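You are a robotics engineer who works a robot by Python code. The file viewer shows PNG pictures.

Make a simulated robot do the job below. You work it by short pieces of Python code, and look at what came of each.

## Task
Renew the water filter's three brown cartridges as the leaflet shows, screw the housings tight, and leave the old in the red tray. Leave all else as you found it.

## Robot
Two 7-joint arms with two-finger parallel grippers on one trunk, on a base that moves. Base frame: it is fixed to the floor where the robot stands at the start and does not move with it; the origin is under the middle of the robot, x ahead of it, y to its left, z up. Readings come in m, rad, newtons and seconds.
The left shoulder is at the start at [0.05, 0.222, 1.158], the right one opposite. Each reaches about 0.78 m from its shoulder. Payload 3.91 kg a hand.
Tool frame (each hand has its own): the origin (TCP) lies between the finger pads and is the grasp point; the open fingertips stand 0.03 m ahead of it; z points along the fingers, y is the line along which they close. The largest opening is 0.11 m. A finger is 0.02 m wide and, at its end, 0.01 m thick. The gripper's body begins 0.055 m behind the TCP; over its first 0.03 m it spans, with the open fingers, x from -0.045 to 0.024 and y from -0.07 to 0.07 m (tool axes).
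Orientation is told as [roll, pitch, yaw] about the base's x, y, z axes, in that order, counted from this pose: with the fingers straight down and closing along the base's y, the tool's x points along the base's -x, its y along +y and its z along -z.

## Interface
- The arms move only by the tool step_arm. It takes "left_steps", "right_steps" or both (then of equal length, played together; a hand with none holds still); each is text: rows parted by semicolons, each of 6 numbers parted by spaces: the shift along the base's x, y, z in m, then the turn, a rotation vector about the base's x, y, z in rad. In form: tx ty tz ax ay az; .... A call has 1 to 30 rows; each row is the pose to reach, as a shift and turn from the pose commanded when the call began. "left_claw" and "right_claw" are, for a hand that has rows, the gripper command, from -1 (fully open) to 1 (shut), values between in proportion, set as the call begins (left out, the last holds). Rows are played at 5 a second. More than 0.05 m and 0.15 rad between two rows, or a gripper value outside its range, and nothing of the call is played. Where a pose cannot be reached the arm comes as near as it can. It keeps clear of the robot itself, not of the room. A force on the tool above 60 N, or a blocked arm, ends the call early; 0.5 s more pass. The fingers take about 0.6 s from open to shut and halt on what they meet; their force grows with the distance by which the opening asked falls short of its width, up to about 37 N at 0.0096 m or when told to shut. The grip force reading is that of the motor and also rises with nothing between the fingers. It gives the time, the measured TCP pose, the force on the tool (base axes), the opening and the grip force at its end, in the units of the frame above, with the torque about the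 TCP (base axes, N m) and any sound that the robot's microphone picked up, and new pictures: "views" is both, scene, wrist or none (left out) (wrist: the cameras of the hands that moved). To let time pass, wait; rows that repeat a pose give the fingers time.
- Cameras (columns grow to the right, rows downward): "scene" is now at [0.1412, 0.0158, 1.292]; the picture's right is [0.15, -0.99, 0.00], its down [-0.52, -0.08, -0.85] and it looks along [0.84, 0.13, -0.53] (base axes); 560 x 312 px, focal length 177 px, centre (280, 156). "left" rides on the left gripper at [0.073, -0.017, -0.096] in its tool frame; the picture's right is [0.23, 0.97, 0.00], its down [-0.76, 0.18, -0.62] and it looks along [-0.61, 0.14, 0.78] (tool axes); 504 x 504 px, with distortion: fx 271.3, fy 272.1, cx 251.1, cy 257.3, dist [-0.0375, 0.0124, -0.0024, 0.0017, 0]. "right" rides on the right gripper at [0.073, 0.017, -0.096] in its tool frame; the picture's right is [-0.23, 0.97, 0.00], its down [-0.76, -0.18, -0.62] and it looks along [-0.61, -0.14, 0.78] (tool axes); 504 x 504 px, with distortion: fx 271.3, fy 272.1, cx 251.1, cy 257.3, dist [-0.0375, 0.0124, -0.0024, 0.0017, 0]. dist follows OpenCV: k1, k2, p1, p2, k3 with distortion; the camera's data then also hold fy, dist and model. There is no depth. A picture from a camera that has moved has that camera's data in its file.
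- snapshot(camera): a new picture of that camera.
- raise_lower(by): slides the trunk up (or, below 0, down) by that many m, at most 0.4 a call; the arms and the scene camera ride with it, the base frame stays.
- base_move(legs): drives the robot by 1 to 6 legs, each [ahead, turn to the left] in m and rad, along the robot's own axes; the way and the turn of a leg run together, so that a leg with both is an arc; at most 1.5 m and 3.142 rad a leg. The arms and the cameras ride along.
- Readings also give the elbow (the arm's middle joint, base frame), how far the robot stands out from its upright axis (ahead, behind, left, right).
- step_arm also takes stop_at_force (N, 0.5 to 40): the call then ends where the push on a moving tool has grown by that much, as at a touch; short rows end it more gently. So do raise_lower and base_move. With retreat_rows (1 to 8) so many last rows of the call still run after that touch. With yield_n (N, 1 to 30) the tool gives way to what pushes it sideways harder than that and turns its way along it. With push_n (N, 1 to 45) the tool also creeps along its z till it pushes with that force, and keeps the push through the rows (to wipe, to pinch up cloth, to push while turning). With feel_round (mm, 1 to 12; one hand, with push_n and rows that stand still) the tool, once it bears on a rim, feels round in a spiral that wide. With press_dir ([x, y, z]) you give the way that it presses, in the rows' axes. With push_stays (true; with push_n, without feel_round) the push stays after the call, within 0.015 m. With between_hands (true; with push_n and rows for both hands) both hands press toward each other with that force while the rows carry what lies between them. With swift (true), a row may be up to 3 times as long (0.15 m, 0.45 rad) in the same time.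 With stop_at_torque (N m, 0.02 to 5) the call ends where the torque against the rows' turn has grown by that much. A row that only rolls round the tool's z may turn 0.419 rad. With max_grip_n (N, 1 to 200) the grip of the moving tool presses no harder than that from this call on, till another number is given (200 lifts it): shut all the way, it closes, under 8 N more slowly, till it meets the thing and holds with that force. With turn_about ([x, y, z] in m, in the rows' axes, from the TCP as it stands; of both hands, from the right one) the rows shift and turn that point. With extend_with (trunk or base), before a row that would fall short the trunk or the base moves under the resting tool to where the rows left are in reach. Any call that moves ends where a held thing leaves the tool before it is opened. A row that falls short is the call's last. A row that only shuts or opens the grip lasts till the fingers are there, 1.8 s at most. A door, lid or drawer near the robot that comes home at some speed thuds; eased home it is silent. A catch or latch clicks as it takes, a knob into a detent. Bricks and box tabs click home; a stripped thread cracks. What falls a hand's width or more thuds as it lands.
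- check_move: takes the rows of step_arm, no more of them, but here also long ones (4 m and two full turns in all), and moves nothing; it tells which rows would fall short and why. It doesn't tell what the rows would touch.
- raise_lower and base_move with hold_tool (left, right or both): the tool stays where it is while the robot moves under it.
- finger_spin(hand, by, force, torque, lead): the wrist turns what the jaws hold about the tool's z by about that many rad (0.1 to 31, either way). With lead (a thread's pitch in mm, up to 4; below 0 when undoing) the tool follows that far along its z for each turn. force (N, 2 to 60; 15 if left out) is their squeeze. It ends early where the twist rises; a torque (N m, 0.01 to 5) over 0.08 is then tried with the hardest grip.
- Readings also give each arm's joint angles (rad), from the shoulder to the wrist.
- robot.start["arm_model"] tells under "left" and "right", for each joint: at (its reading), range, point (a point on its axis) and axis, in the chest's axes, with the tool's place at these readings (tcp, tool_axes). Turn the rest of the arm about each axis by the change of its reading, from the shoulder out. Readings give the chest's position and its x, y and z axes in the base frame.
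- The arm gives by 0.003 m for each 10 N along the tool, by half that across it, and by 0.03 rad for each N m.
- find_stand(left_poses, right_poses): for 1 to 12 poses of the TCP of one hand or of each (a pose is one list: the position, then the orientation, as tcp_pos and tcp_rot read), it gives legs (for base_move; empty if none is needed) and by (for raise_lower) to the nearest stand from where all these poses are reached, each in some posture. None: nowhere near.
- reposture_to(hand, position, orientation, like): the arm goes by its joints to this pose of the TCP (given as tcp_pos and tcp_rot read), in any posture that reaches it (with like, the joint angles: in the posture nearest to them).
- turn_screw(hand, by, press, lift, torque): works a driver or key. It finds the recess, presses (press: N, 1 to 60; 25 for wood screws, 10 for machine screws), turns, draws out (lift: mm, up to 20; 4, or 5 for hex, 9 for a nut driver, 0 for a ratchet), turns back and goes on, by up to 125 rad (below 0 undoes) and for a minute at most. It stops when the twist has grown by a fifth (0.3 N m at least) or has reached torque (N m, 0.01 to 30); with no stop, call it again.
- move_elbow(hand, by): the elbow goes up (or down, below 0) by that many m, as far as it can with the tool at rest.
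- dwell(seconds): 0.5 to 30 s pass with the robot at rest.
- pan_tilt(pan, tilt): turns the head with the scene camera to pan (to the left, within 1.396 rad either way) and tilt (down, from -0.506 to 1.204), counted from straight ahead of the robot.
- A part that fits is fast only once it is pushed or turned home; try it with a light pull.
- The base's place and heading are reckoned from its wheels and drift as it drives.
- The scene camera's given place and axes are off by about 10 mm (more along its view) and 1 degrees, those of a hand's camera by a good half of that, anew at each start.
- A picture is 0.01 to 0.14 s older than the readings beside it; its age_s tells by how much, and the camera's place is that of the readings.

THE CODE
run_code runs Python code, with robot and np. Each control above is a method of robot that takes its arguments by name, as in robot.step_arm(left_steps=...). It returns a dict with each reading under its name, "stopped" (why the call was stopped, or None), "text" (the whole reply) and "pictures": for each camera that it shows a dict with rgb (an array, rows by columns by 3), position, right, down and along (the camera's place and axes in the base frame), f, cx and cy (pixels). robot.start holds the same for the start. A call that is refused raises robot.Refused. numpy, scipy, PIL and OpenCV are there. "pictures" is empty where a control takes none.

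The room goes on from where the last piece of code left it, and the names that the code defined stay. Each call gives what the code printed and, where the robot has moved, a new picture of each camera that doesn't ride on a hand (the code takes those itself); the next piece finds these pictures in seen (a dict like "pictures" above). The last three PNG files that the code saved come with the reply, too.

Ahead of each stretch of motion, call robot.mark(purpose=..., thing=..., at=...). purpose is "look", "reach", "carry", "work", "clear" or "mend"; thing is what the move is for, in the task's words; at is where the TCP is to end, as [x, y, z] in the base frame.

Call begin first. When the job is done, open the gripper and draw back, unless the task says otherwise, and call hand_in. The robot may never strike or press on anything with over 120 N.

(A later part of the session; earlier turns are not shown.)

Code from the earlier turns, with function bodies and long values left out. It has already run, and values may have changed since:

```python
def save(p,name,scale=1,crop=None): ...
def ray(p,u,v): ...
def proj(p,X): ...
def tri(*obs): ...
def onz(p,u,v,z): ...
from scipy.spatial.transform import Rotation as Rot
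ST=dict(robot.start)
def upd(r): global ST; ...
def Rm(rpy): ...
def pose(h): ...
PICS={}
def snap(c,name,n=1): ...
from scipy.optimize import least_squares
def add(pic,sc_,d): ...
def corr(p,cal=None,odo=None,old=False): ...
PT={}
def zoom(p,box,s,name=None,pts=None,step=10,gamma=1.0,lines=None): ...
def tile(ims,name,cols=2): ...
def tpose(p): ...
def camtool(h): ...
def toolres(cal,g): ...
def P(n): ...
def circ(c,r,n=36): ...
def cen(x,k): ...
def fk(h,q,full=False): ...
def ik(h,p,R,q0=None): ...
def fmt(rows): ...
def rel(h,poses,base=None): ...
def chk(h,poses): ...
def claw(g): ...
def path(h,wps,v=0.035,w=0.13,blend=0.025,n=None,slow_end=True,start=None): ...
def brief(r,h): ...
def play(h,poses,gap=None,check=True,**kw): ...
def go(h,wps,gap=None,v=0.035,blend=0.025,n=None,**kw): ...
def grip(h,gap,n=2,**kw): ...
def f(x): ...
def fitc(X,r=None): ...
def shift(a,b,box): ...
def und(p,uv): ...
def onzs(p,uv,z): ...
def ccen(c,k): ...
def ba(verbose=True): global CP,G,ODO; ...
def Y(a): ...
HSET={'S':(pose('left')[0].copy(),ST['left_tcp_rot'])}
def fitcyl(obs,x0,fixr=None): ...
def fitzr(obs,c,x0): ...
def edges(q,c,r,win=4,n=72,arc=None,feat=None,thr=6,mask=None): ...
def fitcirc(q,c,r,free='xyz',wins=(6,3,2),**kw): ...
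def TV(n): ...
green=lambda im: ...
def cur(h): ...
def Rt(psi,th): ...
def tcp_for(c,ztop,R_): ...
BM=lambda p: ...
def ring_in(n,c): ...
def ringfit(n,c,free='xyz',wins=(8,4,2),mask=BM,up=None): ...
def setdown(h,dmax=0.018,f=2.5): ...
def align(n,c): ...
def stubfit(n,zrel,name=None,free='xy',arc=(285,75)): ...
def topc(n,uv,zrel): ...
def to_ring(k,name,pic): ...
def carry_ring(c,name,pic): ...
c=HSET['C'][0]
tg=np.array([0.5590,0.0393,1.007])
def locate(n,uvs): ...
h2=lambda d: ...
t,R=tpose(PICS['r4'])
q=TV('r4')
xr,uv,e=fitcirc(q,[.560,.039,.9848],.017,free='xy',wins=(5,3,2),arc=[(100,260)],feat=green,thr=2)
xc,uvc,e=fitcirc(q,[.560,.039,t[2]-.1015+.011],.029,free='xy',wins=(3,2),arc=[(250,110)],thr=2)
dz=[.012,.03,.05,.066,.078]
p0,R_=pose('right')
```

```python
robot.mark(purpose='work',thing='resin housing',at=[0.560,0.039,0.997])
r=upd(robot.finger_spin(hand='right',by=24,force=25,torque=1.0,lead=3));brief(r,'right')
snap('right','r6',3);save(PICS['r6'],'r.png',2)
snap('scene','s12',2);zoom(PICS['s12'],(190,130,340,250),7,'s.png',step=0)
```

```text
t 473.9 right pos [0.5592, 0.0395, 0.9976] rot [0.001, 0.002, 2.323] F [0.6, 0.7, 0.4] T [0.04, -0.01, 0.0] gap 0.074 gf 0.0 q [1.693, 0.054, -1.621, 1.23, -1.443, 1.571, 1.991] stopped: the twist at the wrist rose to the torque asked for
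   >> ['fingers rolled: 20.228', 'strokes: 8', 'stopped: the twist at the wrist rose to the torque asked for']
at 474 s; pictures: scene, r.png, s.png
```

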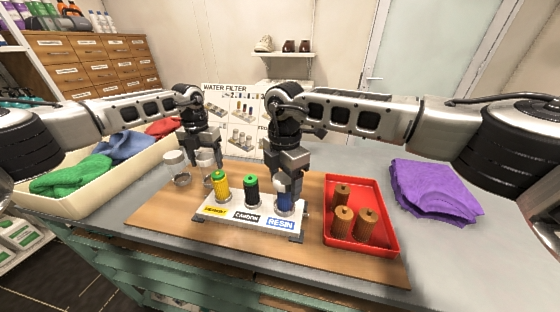

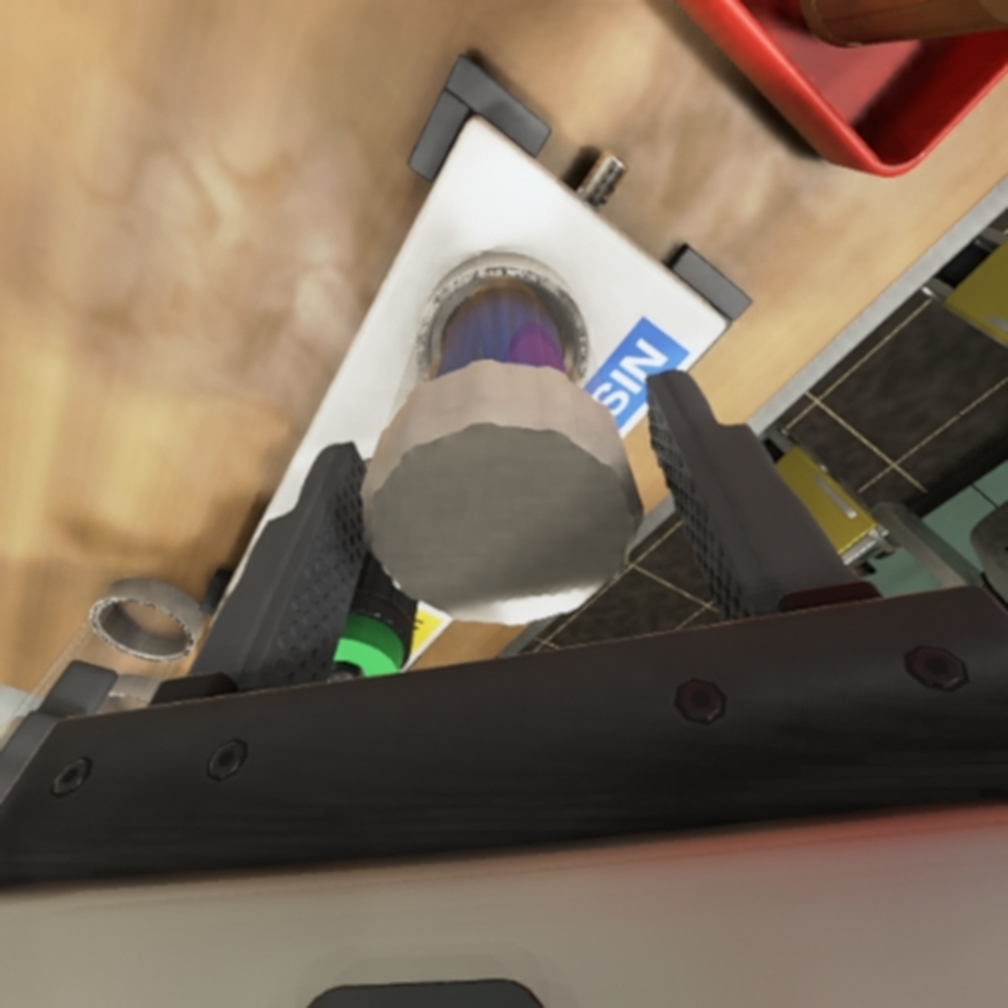

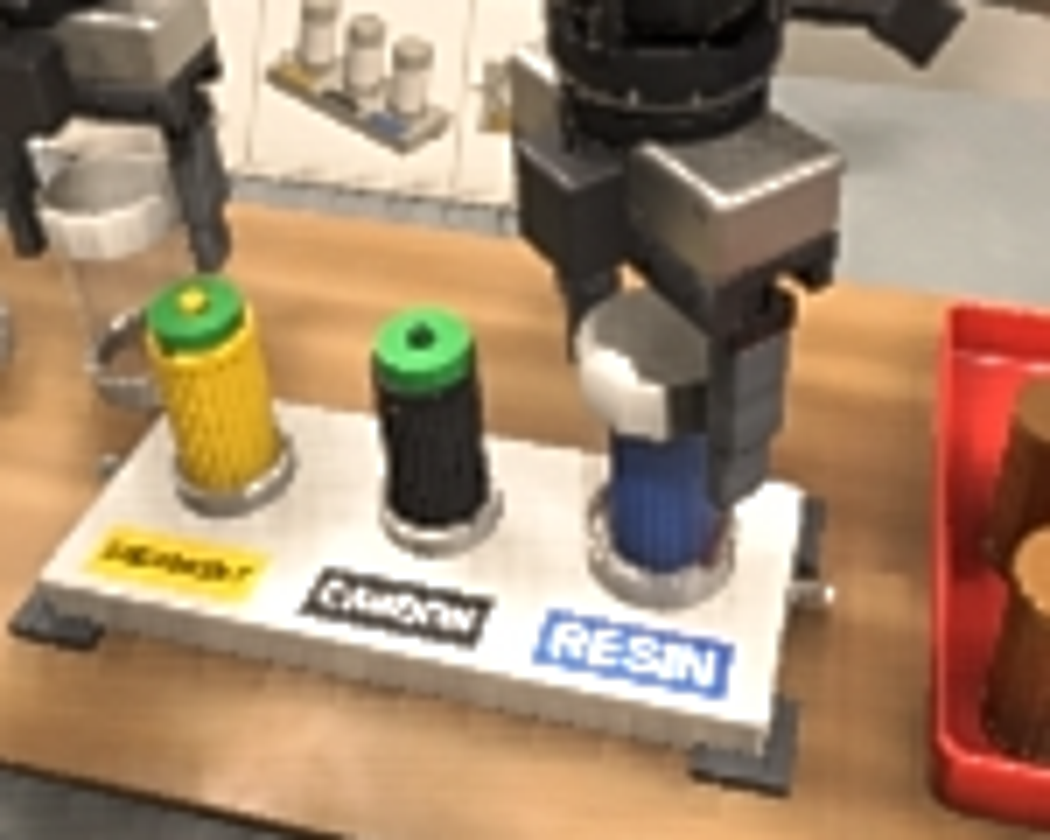

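```python
def flute(n,c,z=None,arc=((100,260),)):
    q=TV(n);t,R=tpose(PICS[n])
    x,uv,e=fitcirc(q,[*c,1.004],.0273,free='xy',wins=(6,4,4),arc=list(arc),n=240,thr=3,mask=lambda p:p[1]<(316 if n[0]=='r' else 288+(p[0]-150)*.11))
    X=onzs(q,uv,1.004)[:,:2]-x[:2];a=np.arctan2(X[:,1],X[:,0]);rr=np.linalg.norm(X,axis=1)
    A=np.stack([np.ones_like(a),np.cos(a),np.sin(a),np.cos(12*a),np.sin(12*a)],1)
    s=least_squares(lambda w:(A@w-rr)*1000,np.r_[.027,0,0,0,0],loss='cauchy',f_scale=.2,x_scale=.001);w=s.x
    return x[:2].round(4),'amp',round(np.hypot(w[3],w[4])*1000,2),'phase deg',round(np.degrees(np.arctan2(w[4],w[3]))/12%30,1),len(uv)
for n in('r2','r3','r5','r6'): print(n,flute(n,[.560,.039]) if n in('r2','r6') else '')
tile([zoom(PICS[n],(175,115,330,320),5) for n in('r2','r6')],'a.png')
```

```text
r2 (array([0.5596, 0.0384]), 'amp', np.float64(0.52), 'phase deg', np.float64(26.0), 122)
r3 
r5 
r6 (array([0.5589, 0.0403]), 'amp', np.float64(0.48), 'phase deg', np.float64(8.1), 119)
at 474 s; pictures: a.png
```

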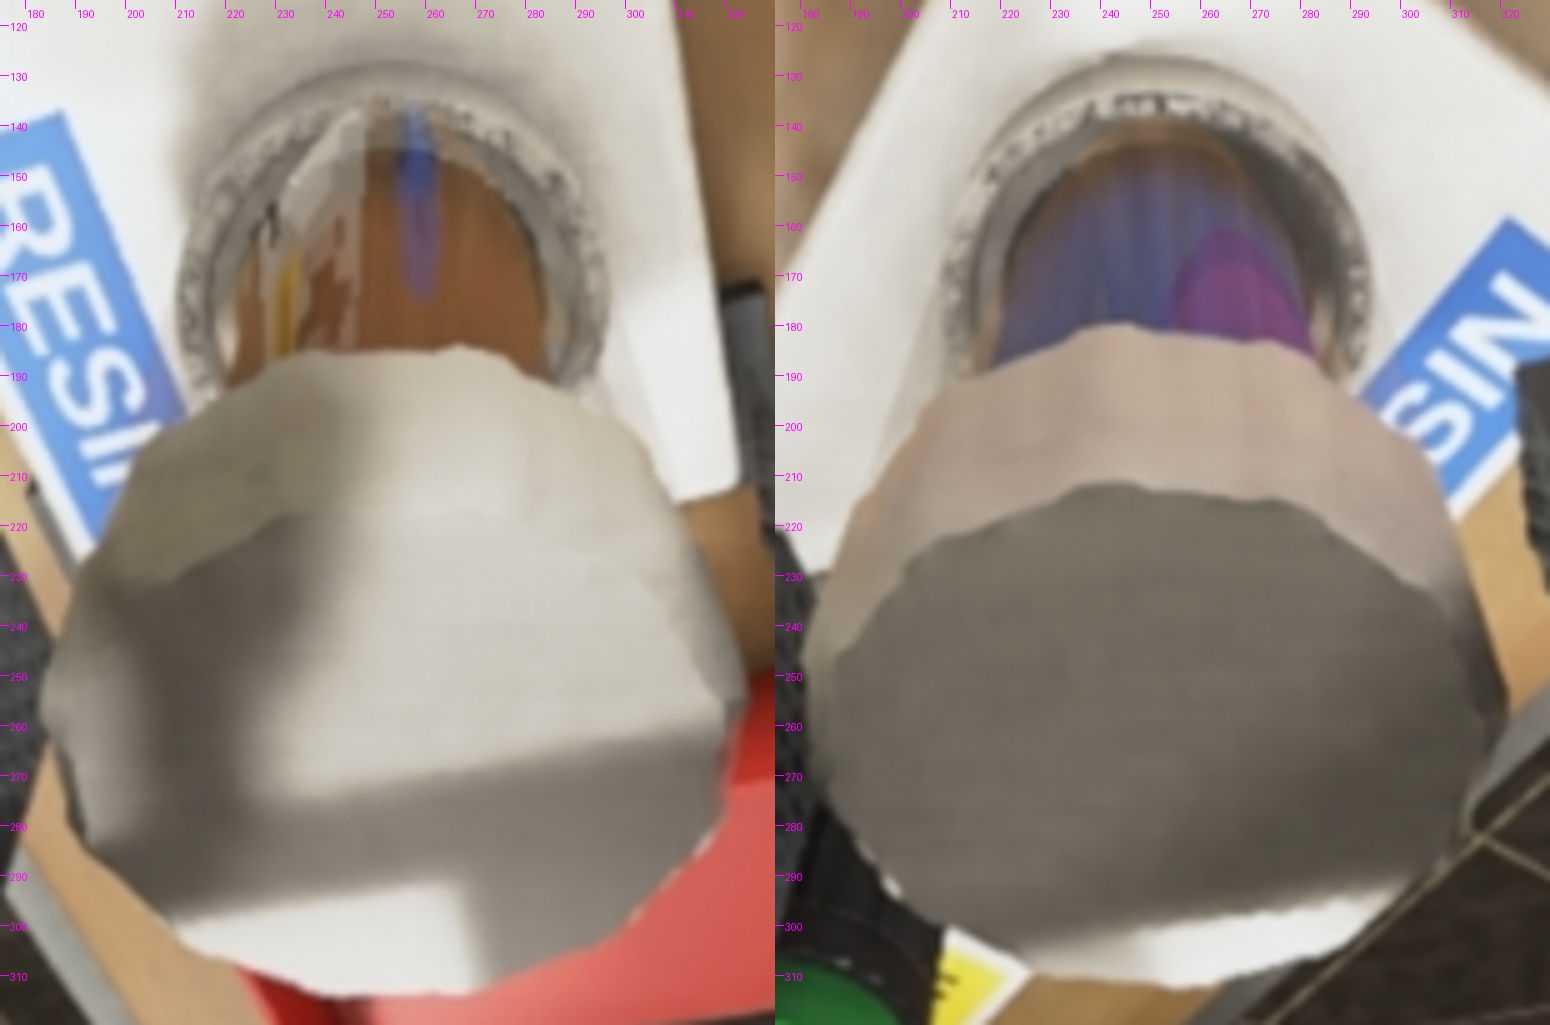

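```python
r=grip('right',0.0,n=1)
p0,R_=pose('right');y0=ST['right_tcp_rot'][2]
r=play('right',[(p0,Rot.from_rotvec([0,0,-a]).as_matrix()@R_) for a in np.arange(0.02,0.301,0.02)],stop_at_torque=1.3,check=False)
print('turned',y0-ST['right_tcp_rot'][2])
snap('right','r7',3);print(flute('r7',[.560,.039]))
```

```text
t 474.9 right pos [0.5591, 0.0395, 0.9976] rot [0.001, 0.002, 2.323] F [-0.5, -0.2, 0.2] T [-0.03, 0.02, 0.0] gap 0.0581 gf 36.5 q [1.693, 0.054, -1.621, 1.23, -1.443, 1.571, 1.991] stopped: None
   >> ["right joints allow a turn about the tool's z of: [1.047, -4.887]"]
t 478.9 right pos [0.5592, 0.0396, 0.9976] rot [0.0, 0.002, 2.046] F [1.3, 0.0, 0.3] T [0.03, 0.01, 0.82] gap 0.0581 gf 37.1 q [1.7, 0.054, -1.63, 1.229, -1.435, 1.566, 2.269] stopped: None
   >> ["right joints allow a turn about the tool's z of: [0.698, -5.236]"]
turned 0.27700000000000014
(array([0.5589, 0.0406]), 'amp', np.float64(0.48), 'phase deg', np.float64(4.7), 119)
at 479 s; pictures: scene
```

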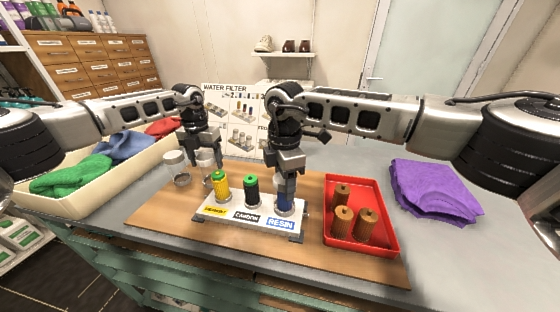

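```python
p0,R_=pose('right');y0=ST['right_tcp_rot'][2]
robot.mark(purpose='clear',thing='resin housing',at=[0.46,-0.25,1.12])
r=play('right',[(p0,R_)],gap=0.078,check=False)
p0,R_=pose('right')
r=go('right',[(p0+[0,0,0.075],R_),([0.46,-0.25,1.12],Rot.from_rotvec([0,0,1.0]).as_matrix()@R_)],v=0.035)
robot.mark(purpose='reach',thing='carbon housing',at=pose('left')[0].tolist())
r=grip('left',0.0,n=1,max_grip_n=200)
snap('left','l45',3)
tg=np.array([0.5675,0.1285,1.007]);YC=4.807
robot.mark(purpose='carry',thing='carbon housing',at=tg.tolist())
p0,R_=pose('left')
r=go('left',[(p0+[0,0,0.06],R_),(p0+[-0.005,-0.01,0.15],Y(np.pi+0.3)),(np.r_[tg[:2],1.122],Y(YC)),(np.r_[tg[:2],1.103],Y(YC))],v=0.033,blend=0.02)
snap('left','l46',3);save(PICS['l46'],'l.png',2)
tile([zoom(PICS[n],(170,80,340,310),4.5,gamma=1.5) for n in('l9','l46')],'a.png')
```

```text
t 479.4 right pos [0.5594, 0.0393, 0.9975] rot [0.001, 0.002, 2.027] F [0.0, 0.0, 0.2] T [0.01, -0.04, 0.02] gap 0.0778 gf 0.0 q [1.7, 0.052, -1.63, 1.227, -1.433, 1.566, 2.286] stopped: None
   >> ["right joints allow a turn about the tool's z of: [0.698, -5.236]"]
t 482.4 right pos [0.4618, -0.2514, 1.1192] rot [0.002, 0.002, 3.026] F [0.4, -0.2, 0.2] T [-0.02, 0.0, 0.02] gap 0.0778 gf 0.0 q [1.909, 1.016, -1.428, 1.93, -1.239, 1.906, 1.103] stopped: None
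   >> ["right joints allow a turn about the tool's z of: [1.92, -4.014]"]
t 483.4 left pos [0.6584, 0.3003, 0.9697] rot [0.004, 0.002, 3.139] F [0.4, -0.4, 1.0] T [0.04, 0.04, -0.01] gap 0.058 gf 37.3 q [1.656, 0.641, -1.702, 1.009, -1.468, 1.536, 0.36] stopped: None
   >> ["left joints allow a turn about the tool's z of: [3.316, -2.618]"]
t 487.4 left pos [0.5684, 0.1286, 1.1039] rot [-0.001, 0.0, -1.478] F [0.7, -0.5, -1.6] T [-0.02, -0.03, -0.03] gap 0.058 gf 37.1 q [1.969, 0.492, -1.686, 1.426, -1.234, 1.696, 2.599] stopped: None
   >> ["left joints allow a turn about the tool's z of: [5.585, -0.349]"]
at 487 s; pictures: scene, l.png, a.png
```

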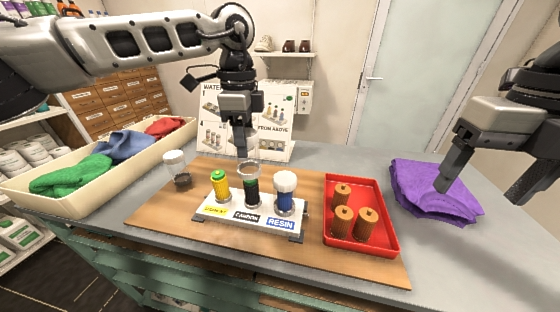

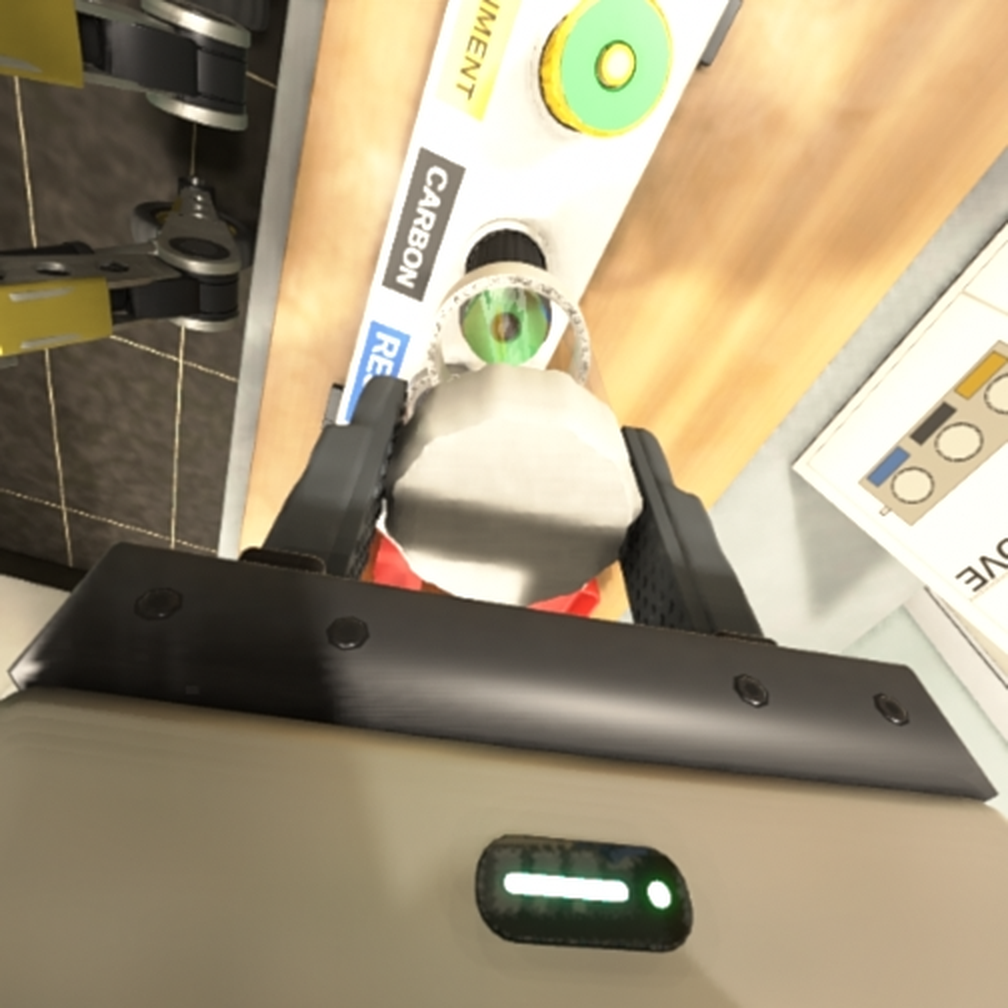

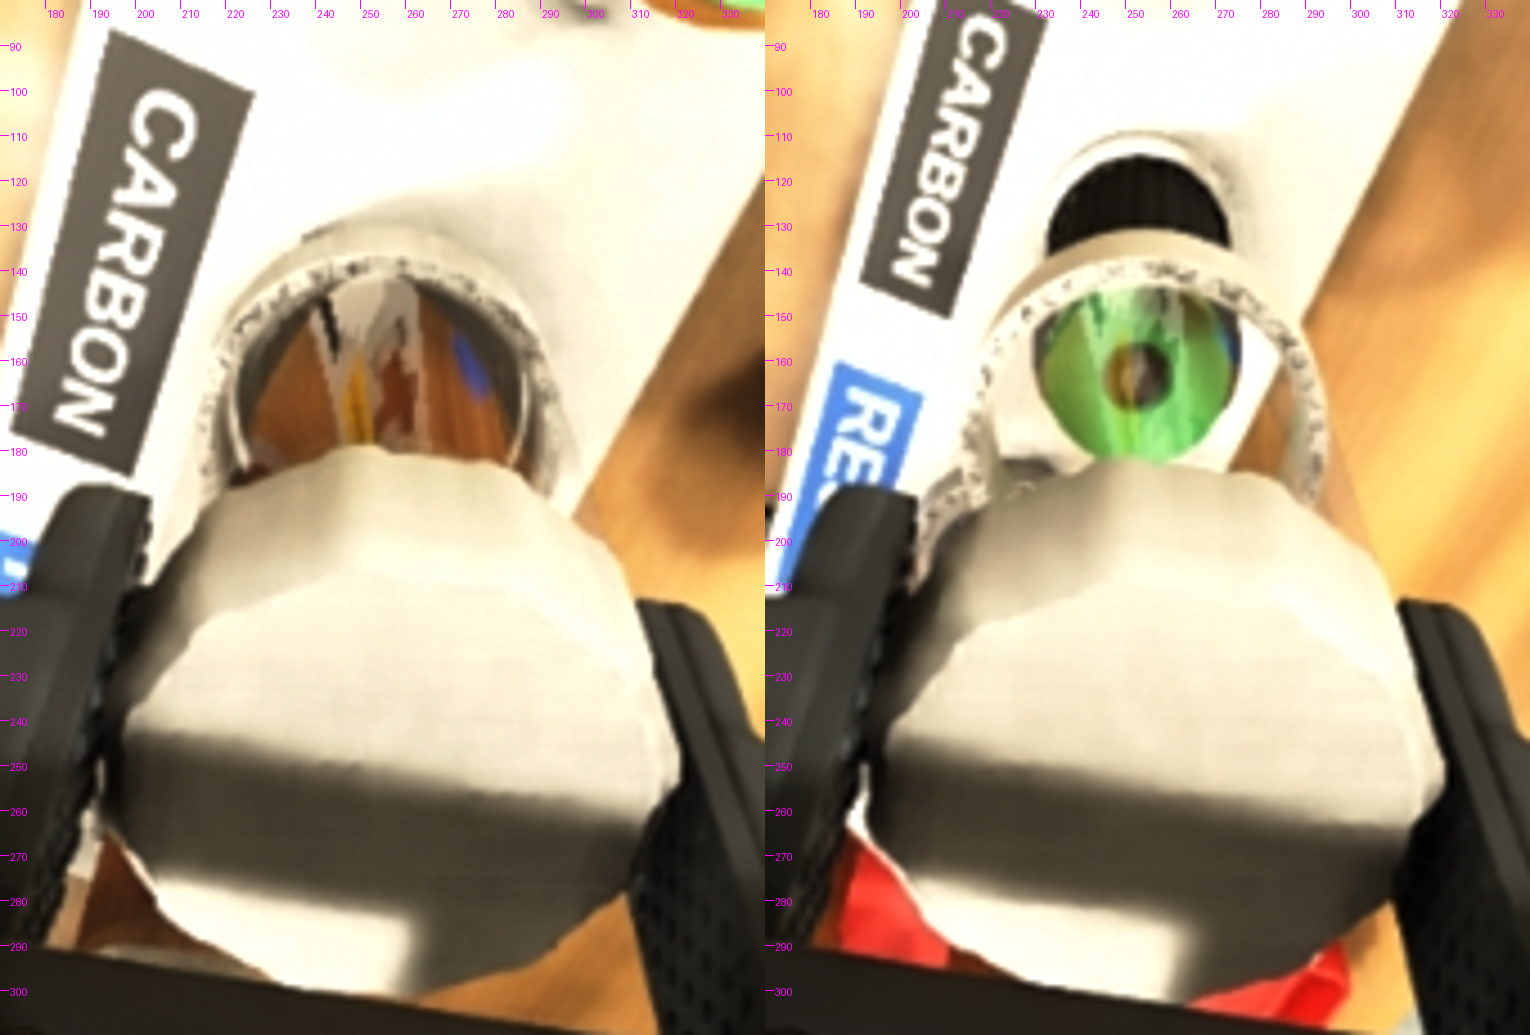

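```python
print('l8',locate('l8',h2(dict(CNL=(388,171),CFL=(454,202),CFR=(398,376),CNR=(342,356),SFR=(474,135)))),tpose(PICS['l8'])[0])
print('l9',locate('l9',dict(CNL=(194.2,86),CFL=(226.8,100.5),CFR=(199.3,186),CNR=(172,175.7),SFR=(237,68))),tpose(PICS['l9'])[0])
print('l46',locate('l46',dict(CNL=(210.5,73.7),CFL=(233,84),CFR=(211,151),CNR=(190.7,142.7),SFR=(241,61),RNL=(185.5,160),RFL=(205,167.7))),tpose(PICS['l46'])[0])
def collar(n):
    q=TV(n);t,R=tpose(PICS[n])
    x,uv,e=fitcirc(q,[t[0],t[1],t[2]-.1015+.013],.0247,free='xy',wins=(3,2),arc=[(280,80)],thr=2);return (x[:2]-t[:2]).round(4),round(e,2),uv
for n in('l8','l9','l46'): print(n,collar(n)[:2])
tile([zoom(PICS[n],(200,120,310,200),6,gamma=1.5,pts=collar(n)[2]) for n in('l8','l9','l46')],'a.png')
```

```text
l8 (array([0.5672, 0.1298, 1.0054]), np.float64(0.4)) [0.5678 0.1288 1.0054]
l9 (array([0.5676, 0.1301, 1.0112]), np.float64(0.45)) [0.5694 0.1305 1.0121]
l46 (array([0.5686, 0.1293, 1.1044]), np.float64(0.99)) [0.5684 0.1286 1.1039]
l8 (array([ 0.0001, -0.0002]), 0.26)
l9 (array([-0.0005, -0.0008]), 0.26)
l46 (array([ 0.0001, -0.0017]), 0.21)
at 487 s; pictures: a.png
```

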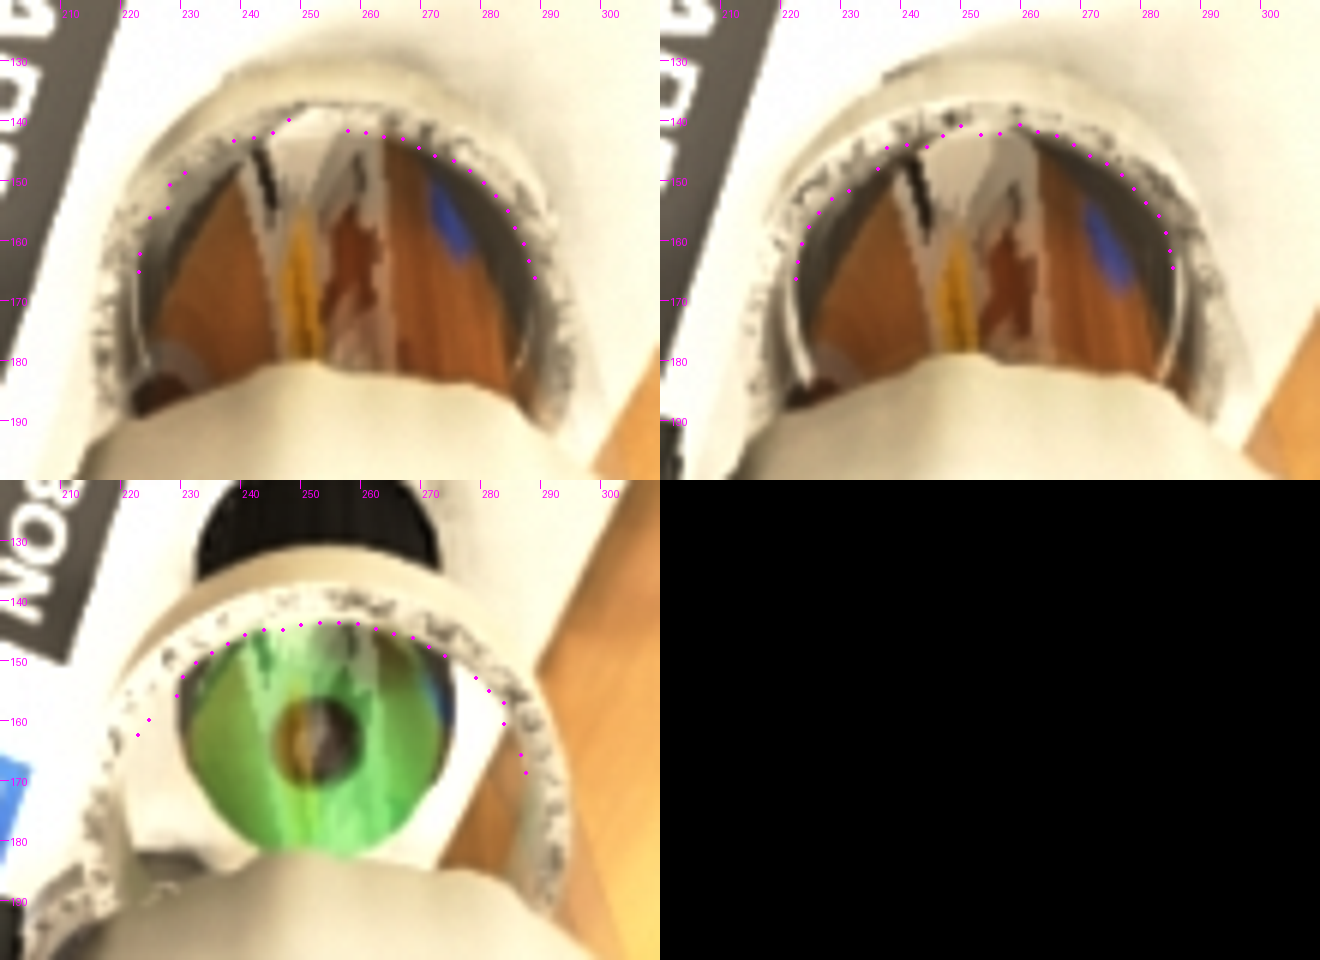

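```python
def lower_housing(h,d):
    p0,R_=pose(h)
    r=play(h,[(p0+[*d,-z],R_) for z in [.012,.03,.05,.066,.078]])
    p0,R_=pose(h)
    return play(h,[(p0+[0,0,-z],R_) for z in np.arange(0.004,0.0301,0.003)],stop_at_force=4)
r=lower_housing('left',[-0.0013,0.0012])
snap('left','l47',3)
tile([zoom(PICS[n],(160,70,320,210),5,gamma=1.5) for n in('l8','l47')],'a.png')
```

```text
t 488.7 left pos [0.5664, 0.1307, 1.0254] rot [-0.001, 0.002, -1.478] F [0.1, 0.0, -0.3] T [0.02, 0.01, 0.01] gap 0.058 gf 36.6 q [1.845, 0.538, -1.744, 1.538, -1.333, 1.552, 2.641] stopped: None
   >> ["left joints allow a turn about the tool's z of: [5.585, -0.349]"]
t 490.8 left pos [0.5682, 0.1282, 1.0058] rot [0.001, 0.0, -1.478] F [0.1, -1.0, 0.8] T [-0.07, -0.06, 0.01] gap 0.058 gf 36.7 q [1.81, 0.539, -1.759, 1.548, -1.363, 1.513, 2.648] stopped: stopped in row 8 (left hand): the force on the tool changed by as much as was asked; the commanded pose now lies on the row's line, as far along as the tool got
   >> ["left joints allow a turn about the tool's z of: [5.585, -0.349]", "stopped in row 8 (left hand): the force on the tool changed by as much as was asked; the commanded pose now lies on the row's line, as far along as the tool got"]
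at 491 s; pictures: scene, a.png
```

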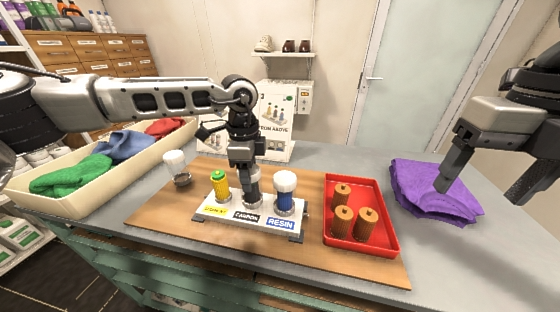

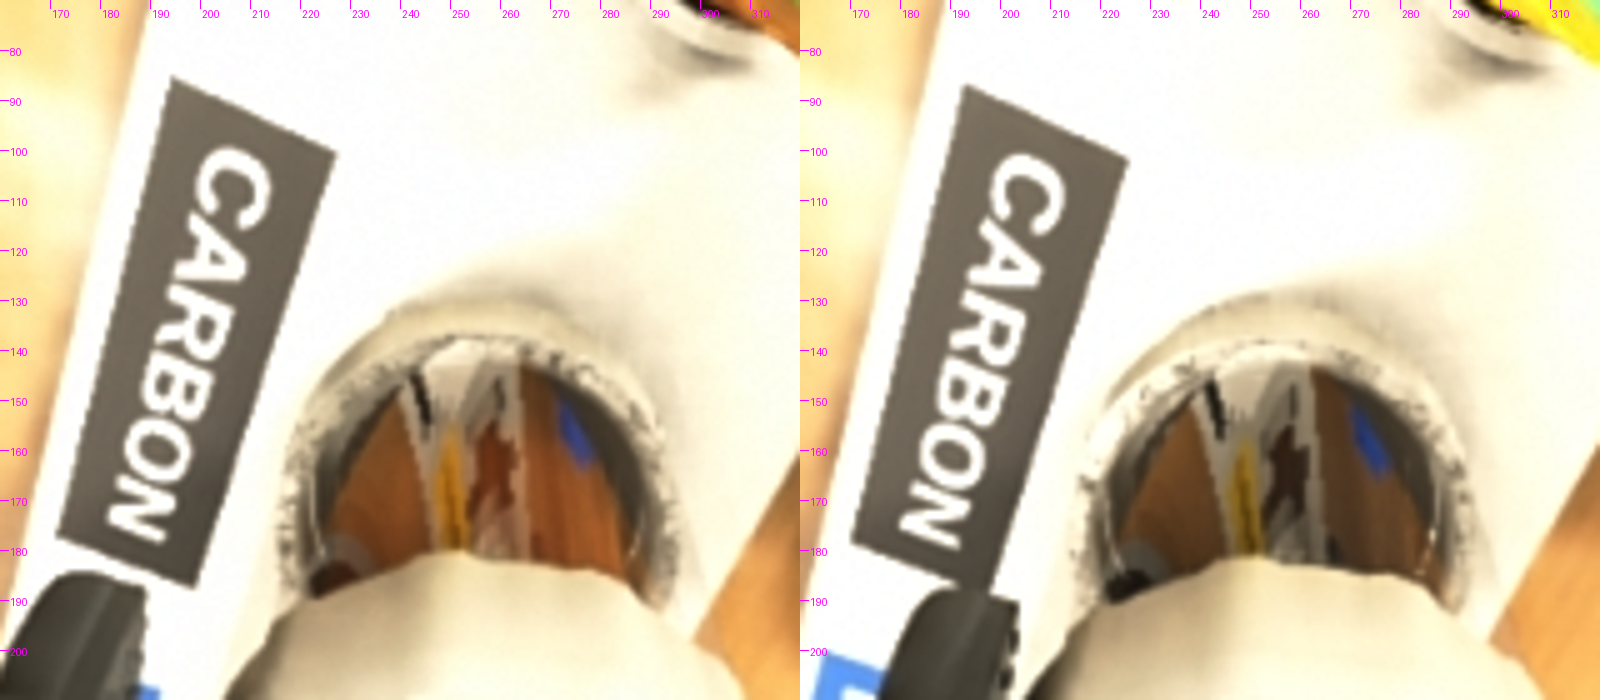

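```python
robot.mark(purpose='work',thing='carbon housing',at=[0.5675,0.1285,0.997])
r=upd(robot.finger_spin(hand='left',by=24,force=25,torque=1.0,lead=3));brief(r,'left')
snap('left','l48',3);save(PICS['l48'],'l.png',2)
print(flute('l7',[.5675,.1285]),flute('l48',[.5675,.1285]))
snap('scene','s13',2);zoom(PICS['s13'],(190,130,340,250),7,'s.png',step=0)
```

```text
t 551.1 left pos [0.5668, 0.129, 0.9985] rot [0.003, -0.002, -0.438] F [-0.4, -0.8, 0.4] T [-0.03, 0.0, -0.02] gap 0.0741 gf 0.1 q [1.52, 0.538, -1.37, 1.557, -1.621, 1.744, -2.571] stopped: None
   >> ['fingers rolled: 20.944', 'strokes: 7']
(array([0.5668, 0.1313]), 'amp', np.float64(0.58), 'phase deg', np.float64(26.4), 91) (array([0.5687, 0.129 ]), 'amp', np.float64(0.41), 'phase deg', np.float64(25.3), 85)
at 551 s; pictures: scene, l.png, s.png
```

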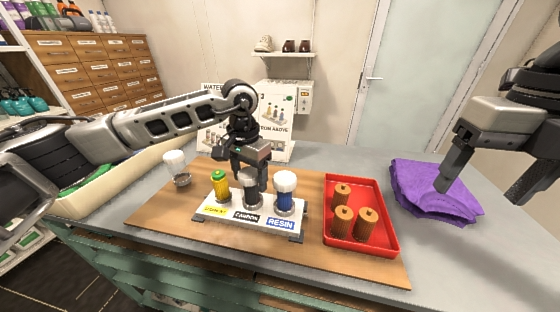

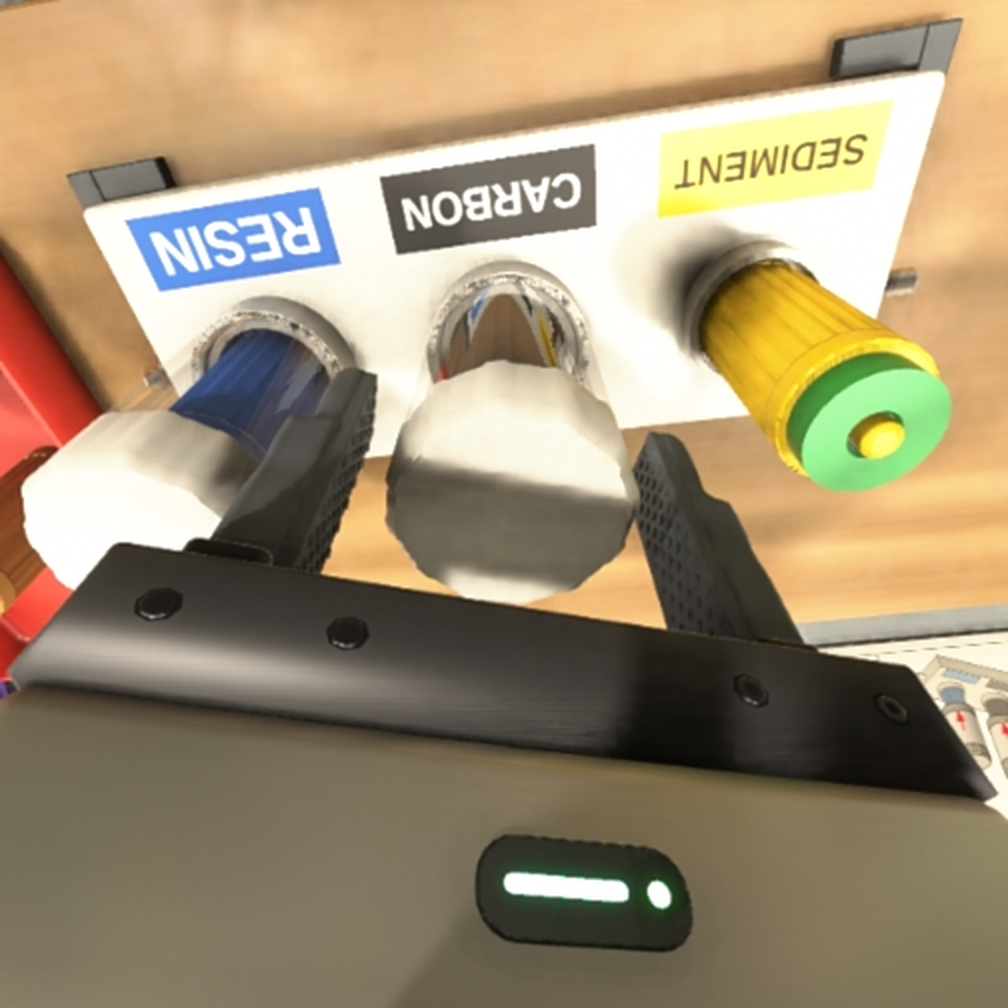

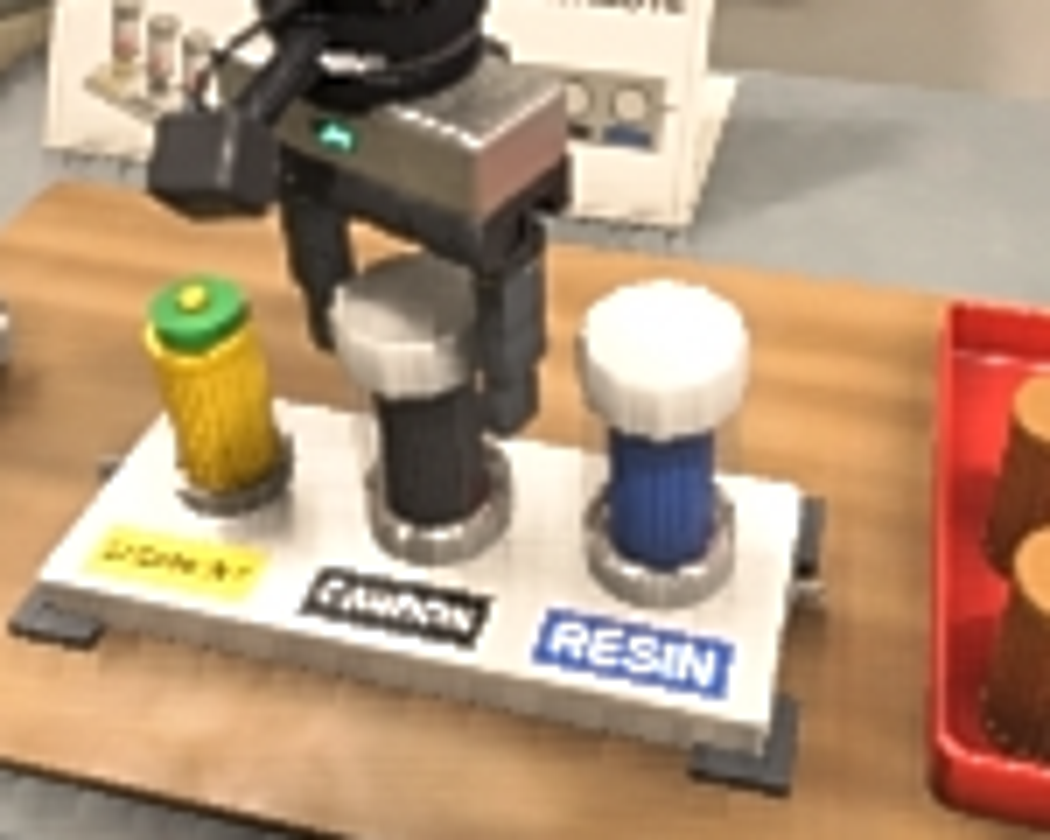

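```python
r=upd(robot.finger_spin(hand='left',by=5,force=25,torque=1.0,lead=3));brief(r,'left')
snap('left','l49',3);save(PICS['l49'],'l.png',2)
print(flute('l49',[.5675,.1285]))
```

```text
t 578.8 left pos [0.5666, 0.1285, 1.0] rot [-0.004, -0.005, 0.871] F [-0.5, -1.0, -0.3] T [0.0, -0.01, 0.0] gap 0.0736 gf 0.0 q [1.499, 0.534, -1.333, 1.557, -1.644, 1.77, -1.262] stopped: None
   >> ['fingers rolled: 4.992', 'strokes: 3']
(array([0.5675, 0.1283]), 'amp', np.float64(0.48), 'phase deg', np.float64(24.1), 115)
at 579 s; pictures: scene, l.png
```

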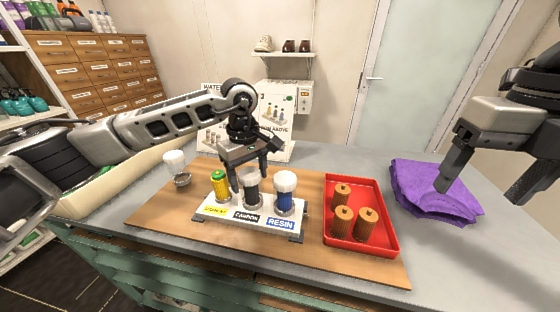

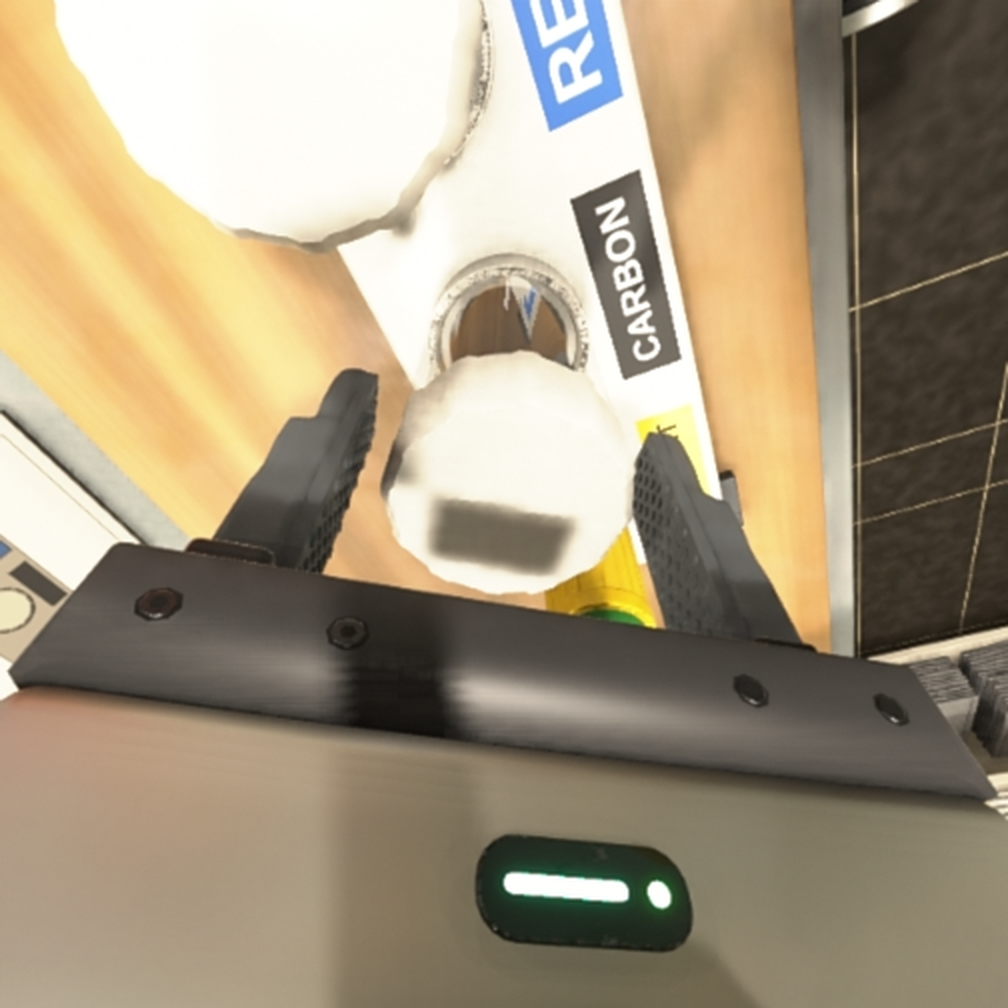

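```python
def topz(n,labs,c):
    """height of a housing's top over its known axis, with the camera placed from the labels"""
    t0,res=locate(n,labs);q=dict(TV(n));t,R=tpose(PICS[n]);q['position']=q['position']+(t0-t)
    uv=edges(q,[*c,1.004],.0273,6,n=240,arc=[(130,230)],thr=3,mask=lambda p:p[1]<(316 if n[0]=='r' else 288+(p[0]-150)*.11))
    s=least_squares(lambda v:(np.linalg.norm(onzs(q,uv,v[0])[:,:2]-c,axis=1)-.0273)*1000,[1.004],loss='cauchy',f_scale=.5,x_scale=.001)
    uv2=edges(q,[*c,.980],.0273,6,n=240,arc=[(325,35)],thr=3)
    s2=least_squares(lambda v:(np.linalg.norm(onzs(q,uv2,v[0])[:,:2]-c,axis=1)-.0273)*1000,[.98],loss='cauchy',f_scale=.5,x_scale=.001)
    return t0,res,'top',s.x.round(4),'lower rim',s2.x.round(4)
Cc=np.array([.5673,.1287])
print('l7 before',topz('l7',{k:np.array(v)/3 for k,v in dict(CFR=(955,543),CNR=(995,607),RFL=(1027,497),RNL=(1064,567)).items()},Cc))
print('l8 (18 rad out)',topz('l8',h2(dict(CNL=(388,171),CFL=(454,202),CFR=(398,376),CNR=(342,356),SFR=(474,135))),Cc))
print('l48',topz('l48',h2(dict(CNR=(380,177),CNL=(595,144),CFL=(596,226),CFR=(396,254),RNL=(319,187),RFL=(341,263),RFR=(161,292),RNR=(125,219),SNR=(659,135),SFR=(658,217))),Cc))
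print('l49',topz('l49',h2(dict(CNR=(640,170),CFR=(569,199),CFL=(623,380),CNL=(681,361),RFL=(550,131),RNL=(623,95),SNR=(691,406))),Cc))
snap('scene','s14',3)
tile([zoom(PICS[n],(200,155,305,225),8) for n in('s1','s14')],'a.png')
```

```text
l7 before (array([0.5683, 0.1283, 0.9987]), np.float64(0.33), 'top', array([1.0051]), 'lower rim', array([0.9799]))
l8 (18 rad out) (array([0.5672, 0.1298, 1.0054]), np.float64(0.4), 'top', array([1.0001]), 'lower rim', array([0.9868]))
l48 (array([0.5662, 0.1288, 0.9979]), np.float64(2.56), 'top', array([1.0042]), 'lower rim', array([0.9808]))
l49 (array([0.5667, 0.1294, 0.998 ]), np.float64(0.99), 'top', array([1.0029]), 'lower rim', array([0.9784]))
at 579 s; pictures: a.png
```

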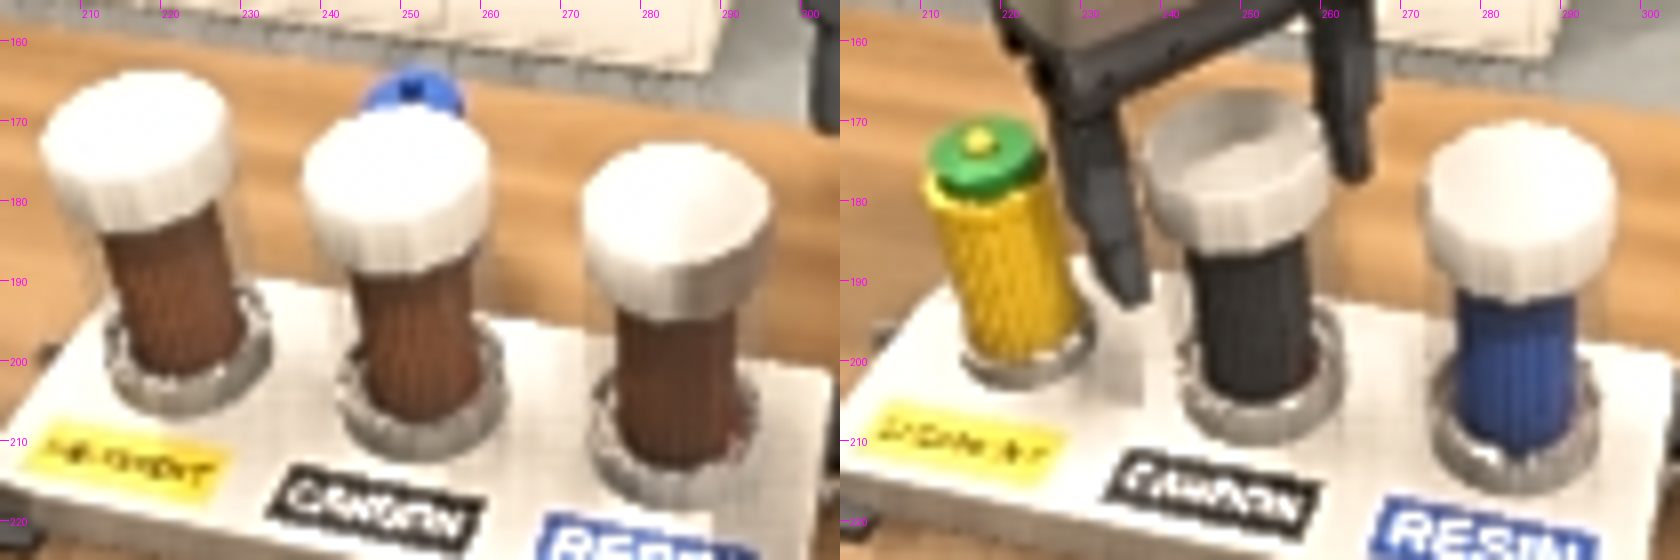

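```python
r=grip('left',0.0,n=1)
p0,R_=pose('left');y0=ST['left_tcp_rot'][2]
r=play('left',[(p0,Rot.from_rotvec([0,0,-a]).as_matrix()@R_) for a in np.arange(0.02,0.201,0.02)],stop_at_torque=1.3,check=False)
print('turned',y0-ST['left_tcp_rot'][2])
snap('left','l50',3);print(flute('l50',[.5675,.1285]))
tile([zoom(PICS[n],(175,115,330,310),5,gamma=2) for n in('l49','l50')],'a.png')
```

```text
t 579.8 left pos [0.5673, 0.1282, 1.0] rot [-0.002, -0.005, 0.871] F [-0.3, 0.2, 0.5] T [0.03, -0.05, 0.02] gap 0.0583 gf 36.9 q [1.499, 0.531, -1.333, 1.553, -1.644, 1.77, -1.264] stopped: None
   >> ["left joints allow a turn about the tool's z of: [1.745, -4.189]"]
t 582.7 left pos [0.569, 0.1289, 1.0005] rot [-0.002, -0.007, 0.79] F [0.4, 1.0, 0.6] T [-0.02, -0.03, 0.07] gap 0.0577 gf 35.7 q [1.501, 0.532, -1.335, 1.55, -1.642, 1.768, -1.349] stopped: stopped in row 7 (left hand): the torque grew by the amount asked; the commanded pose is now the measured one
   >> ["left joints allow a turn about the tool's z of: [1.571, -4.363]", 'stopped in row 7 (left hand): the torque grew by the amount asked; the commanded pose is now the measured one']
turned 0.08099999999999996
(array([0.5691, 0.1291]), 'amp', np.float64(0.4), 'phase deg', np.float64(25.2), 110)
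at 583 s; pictures: scene, a.png
```

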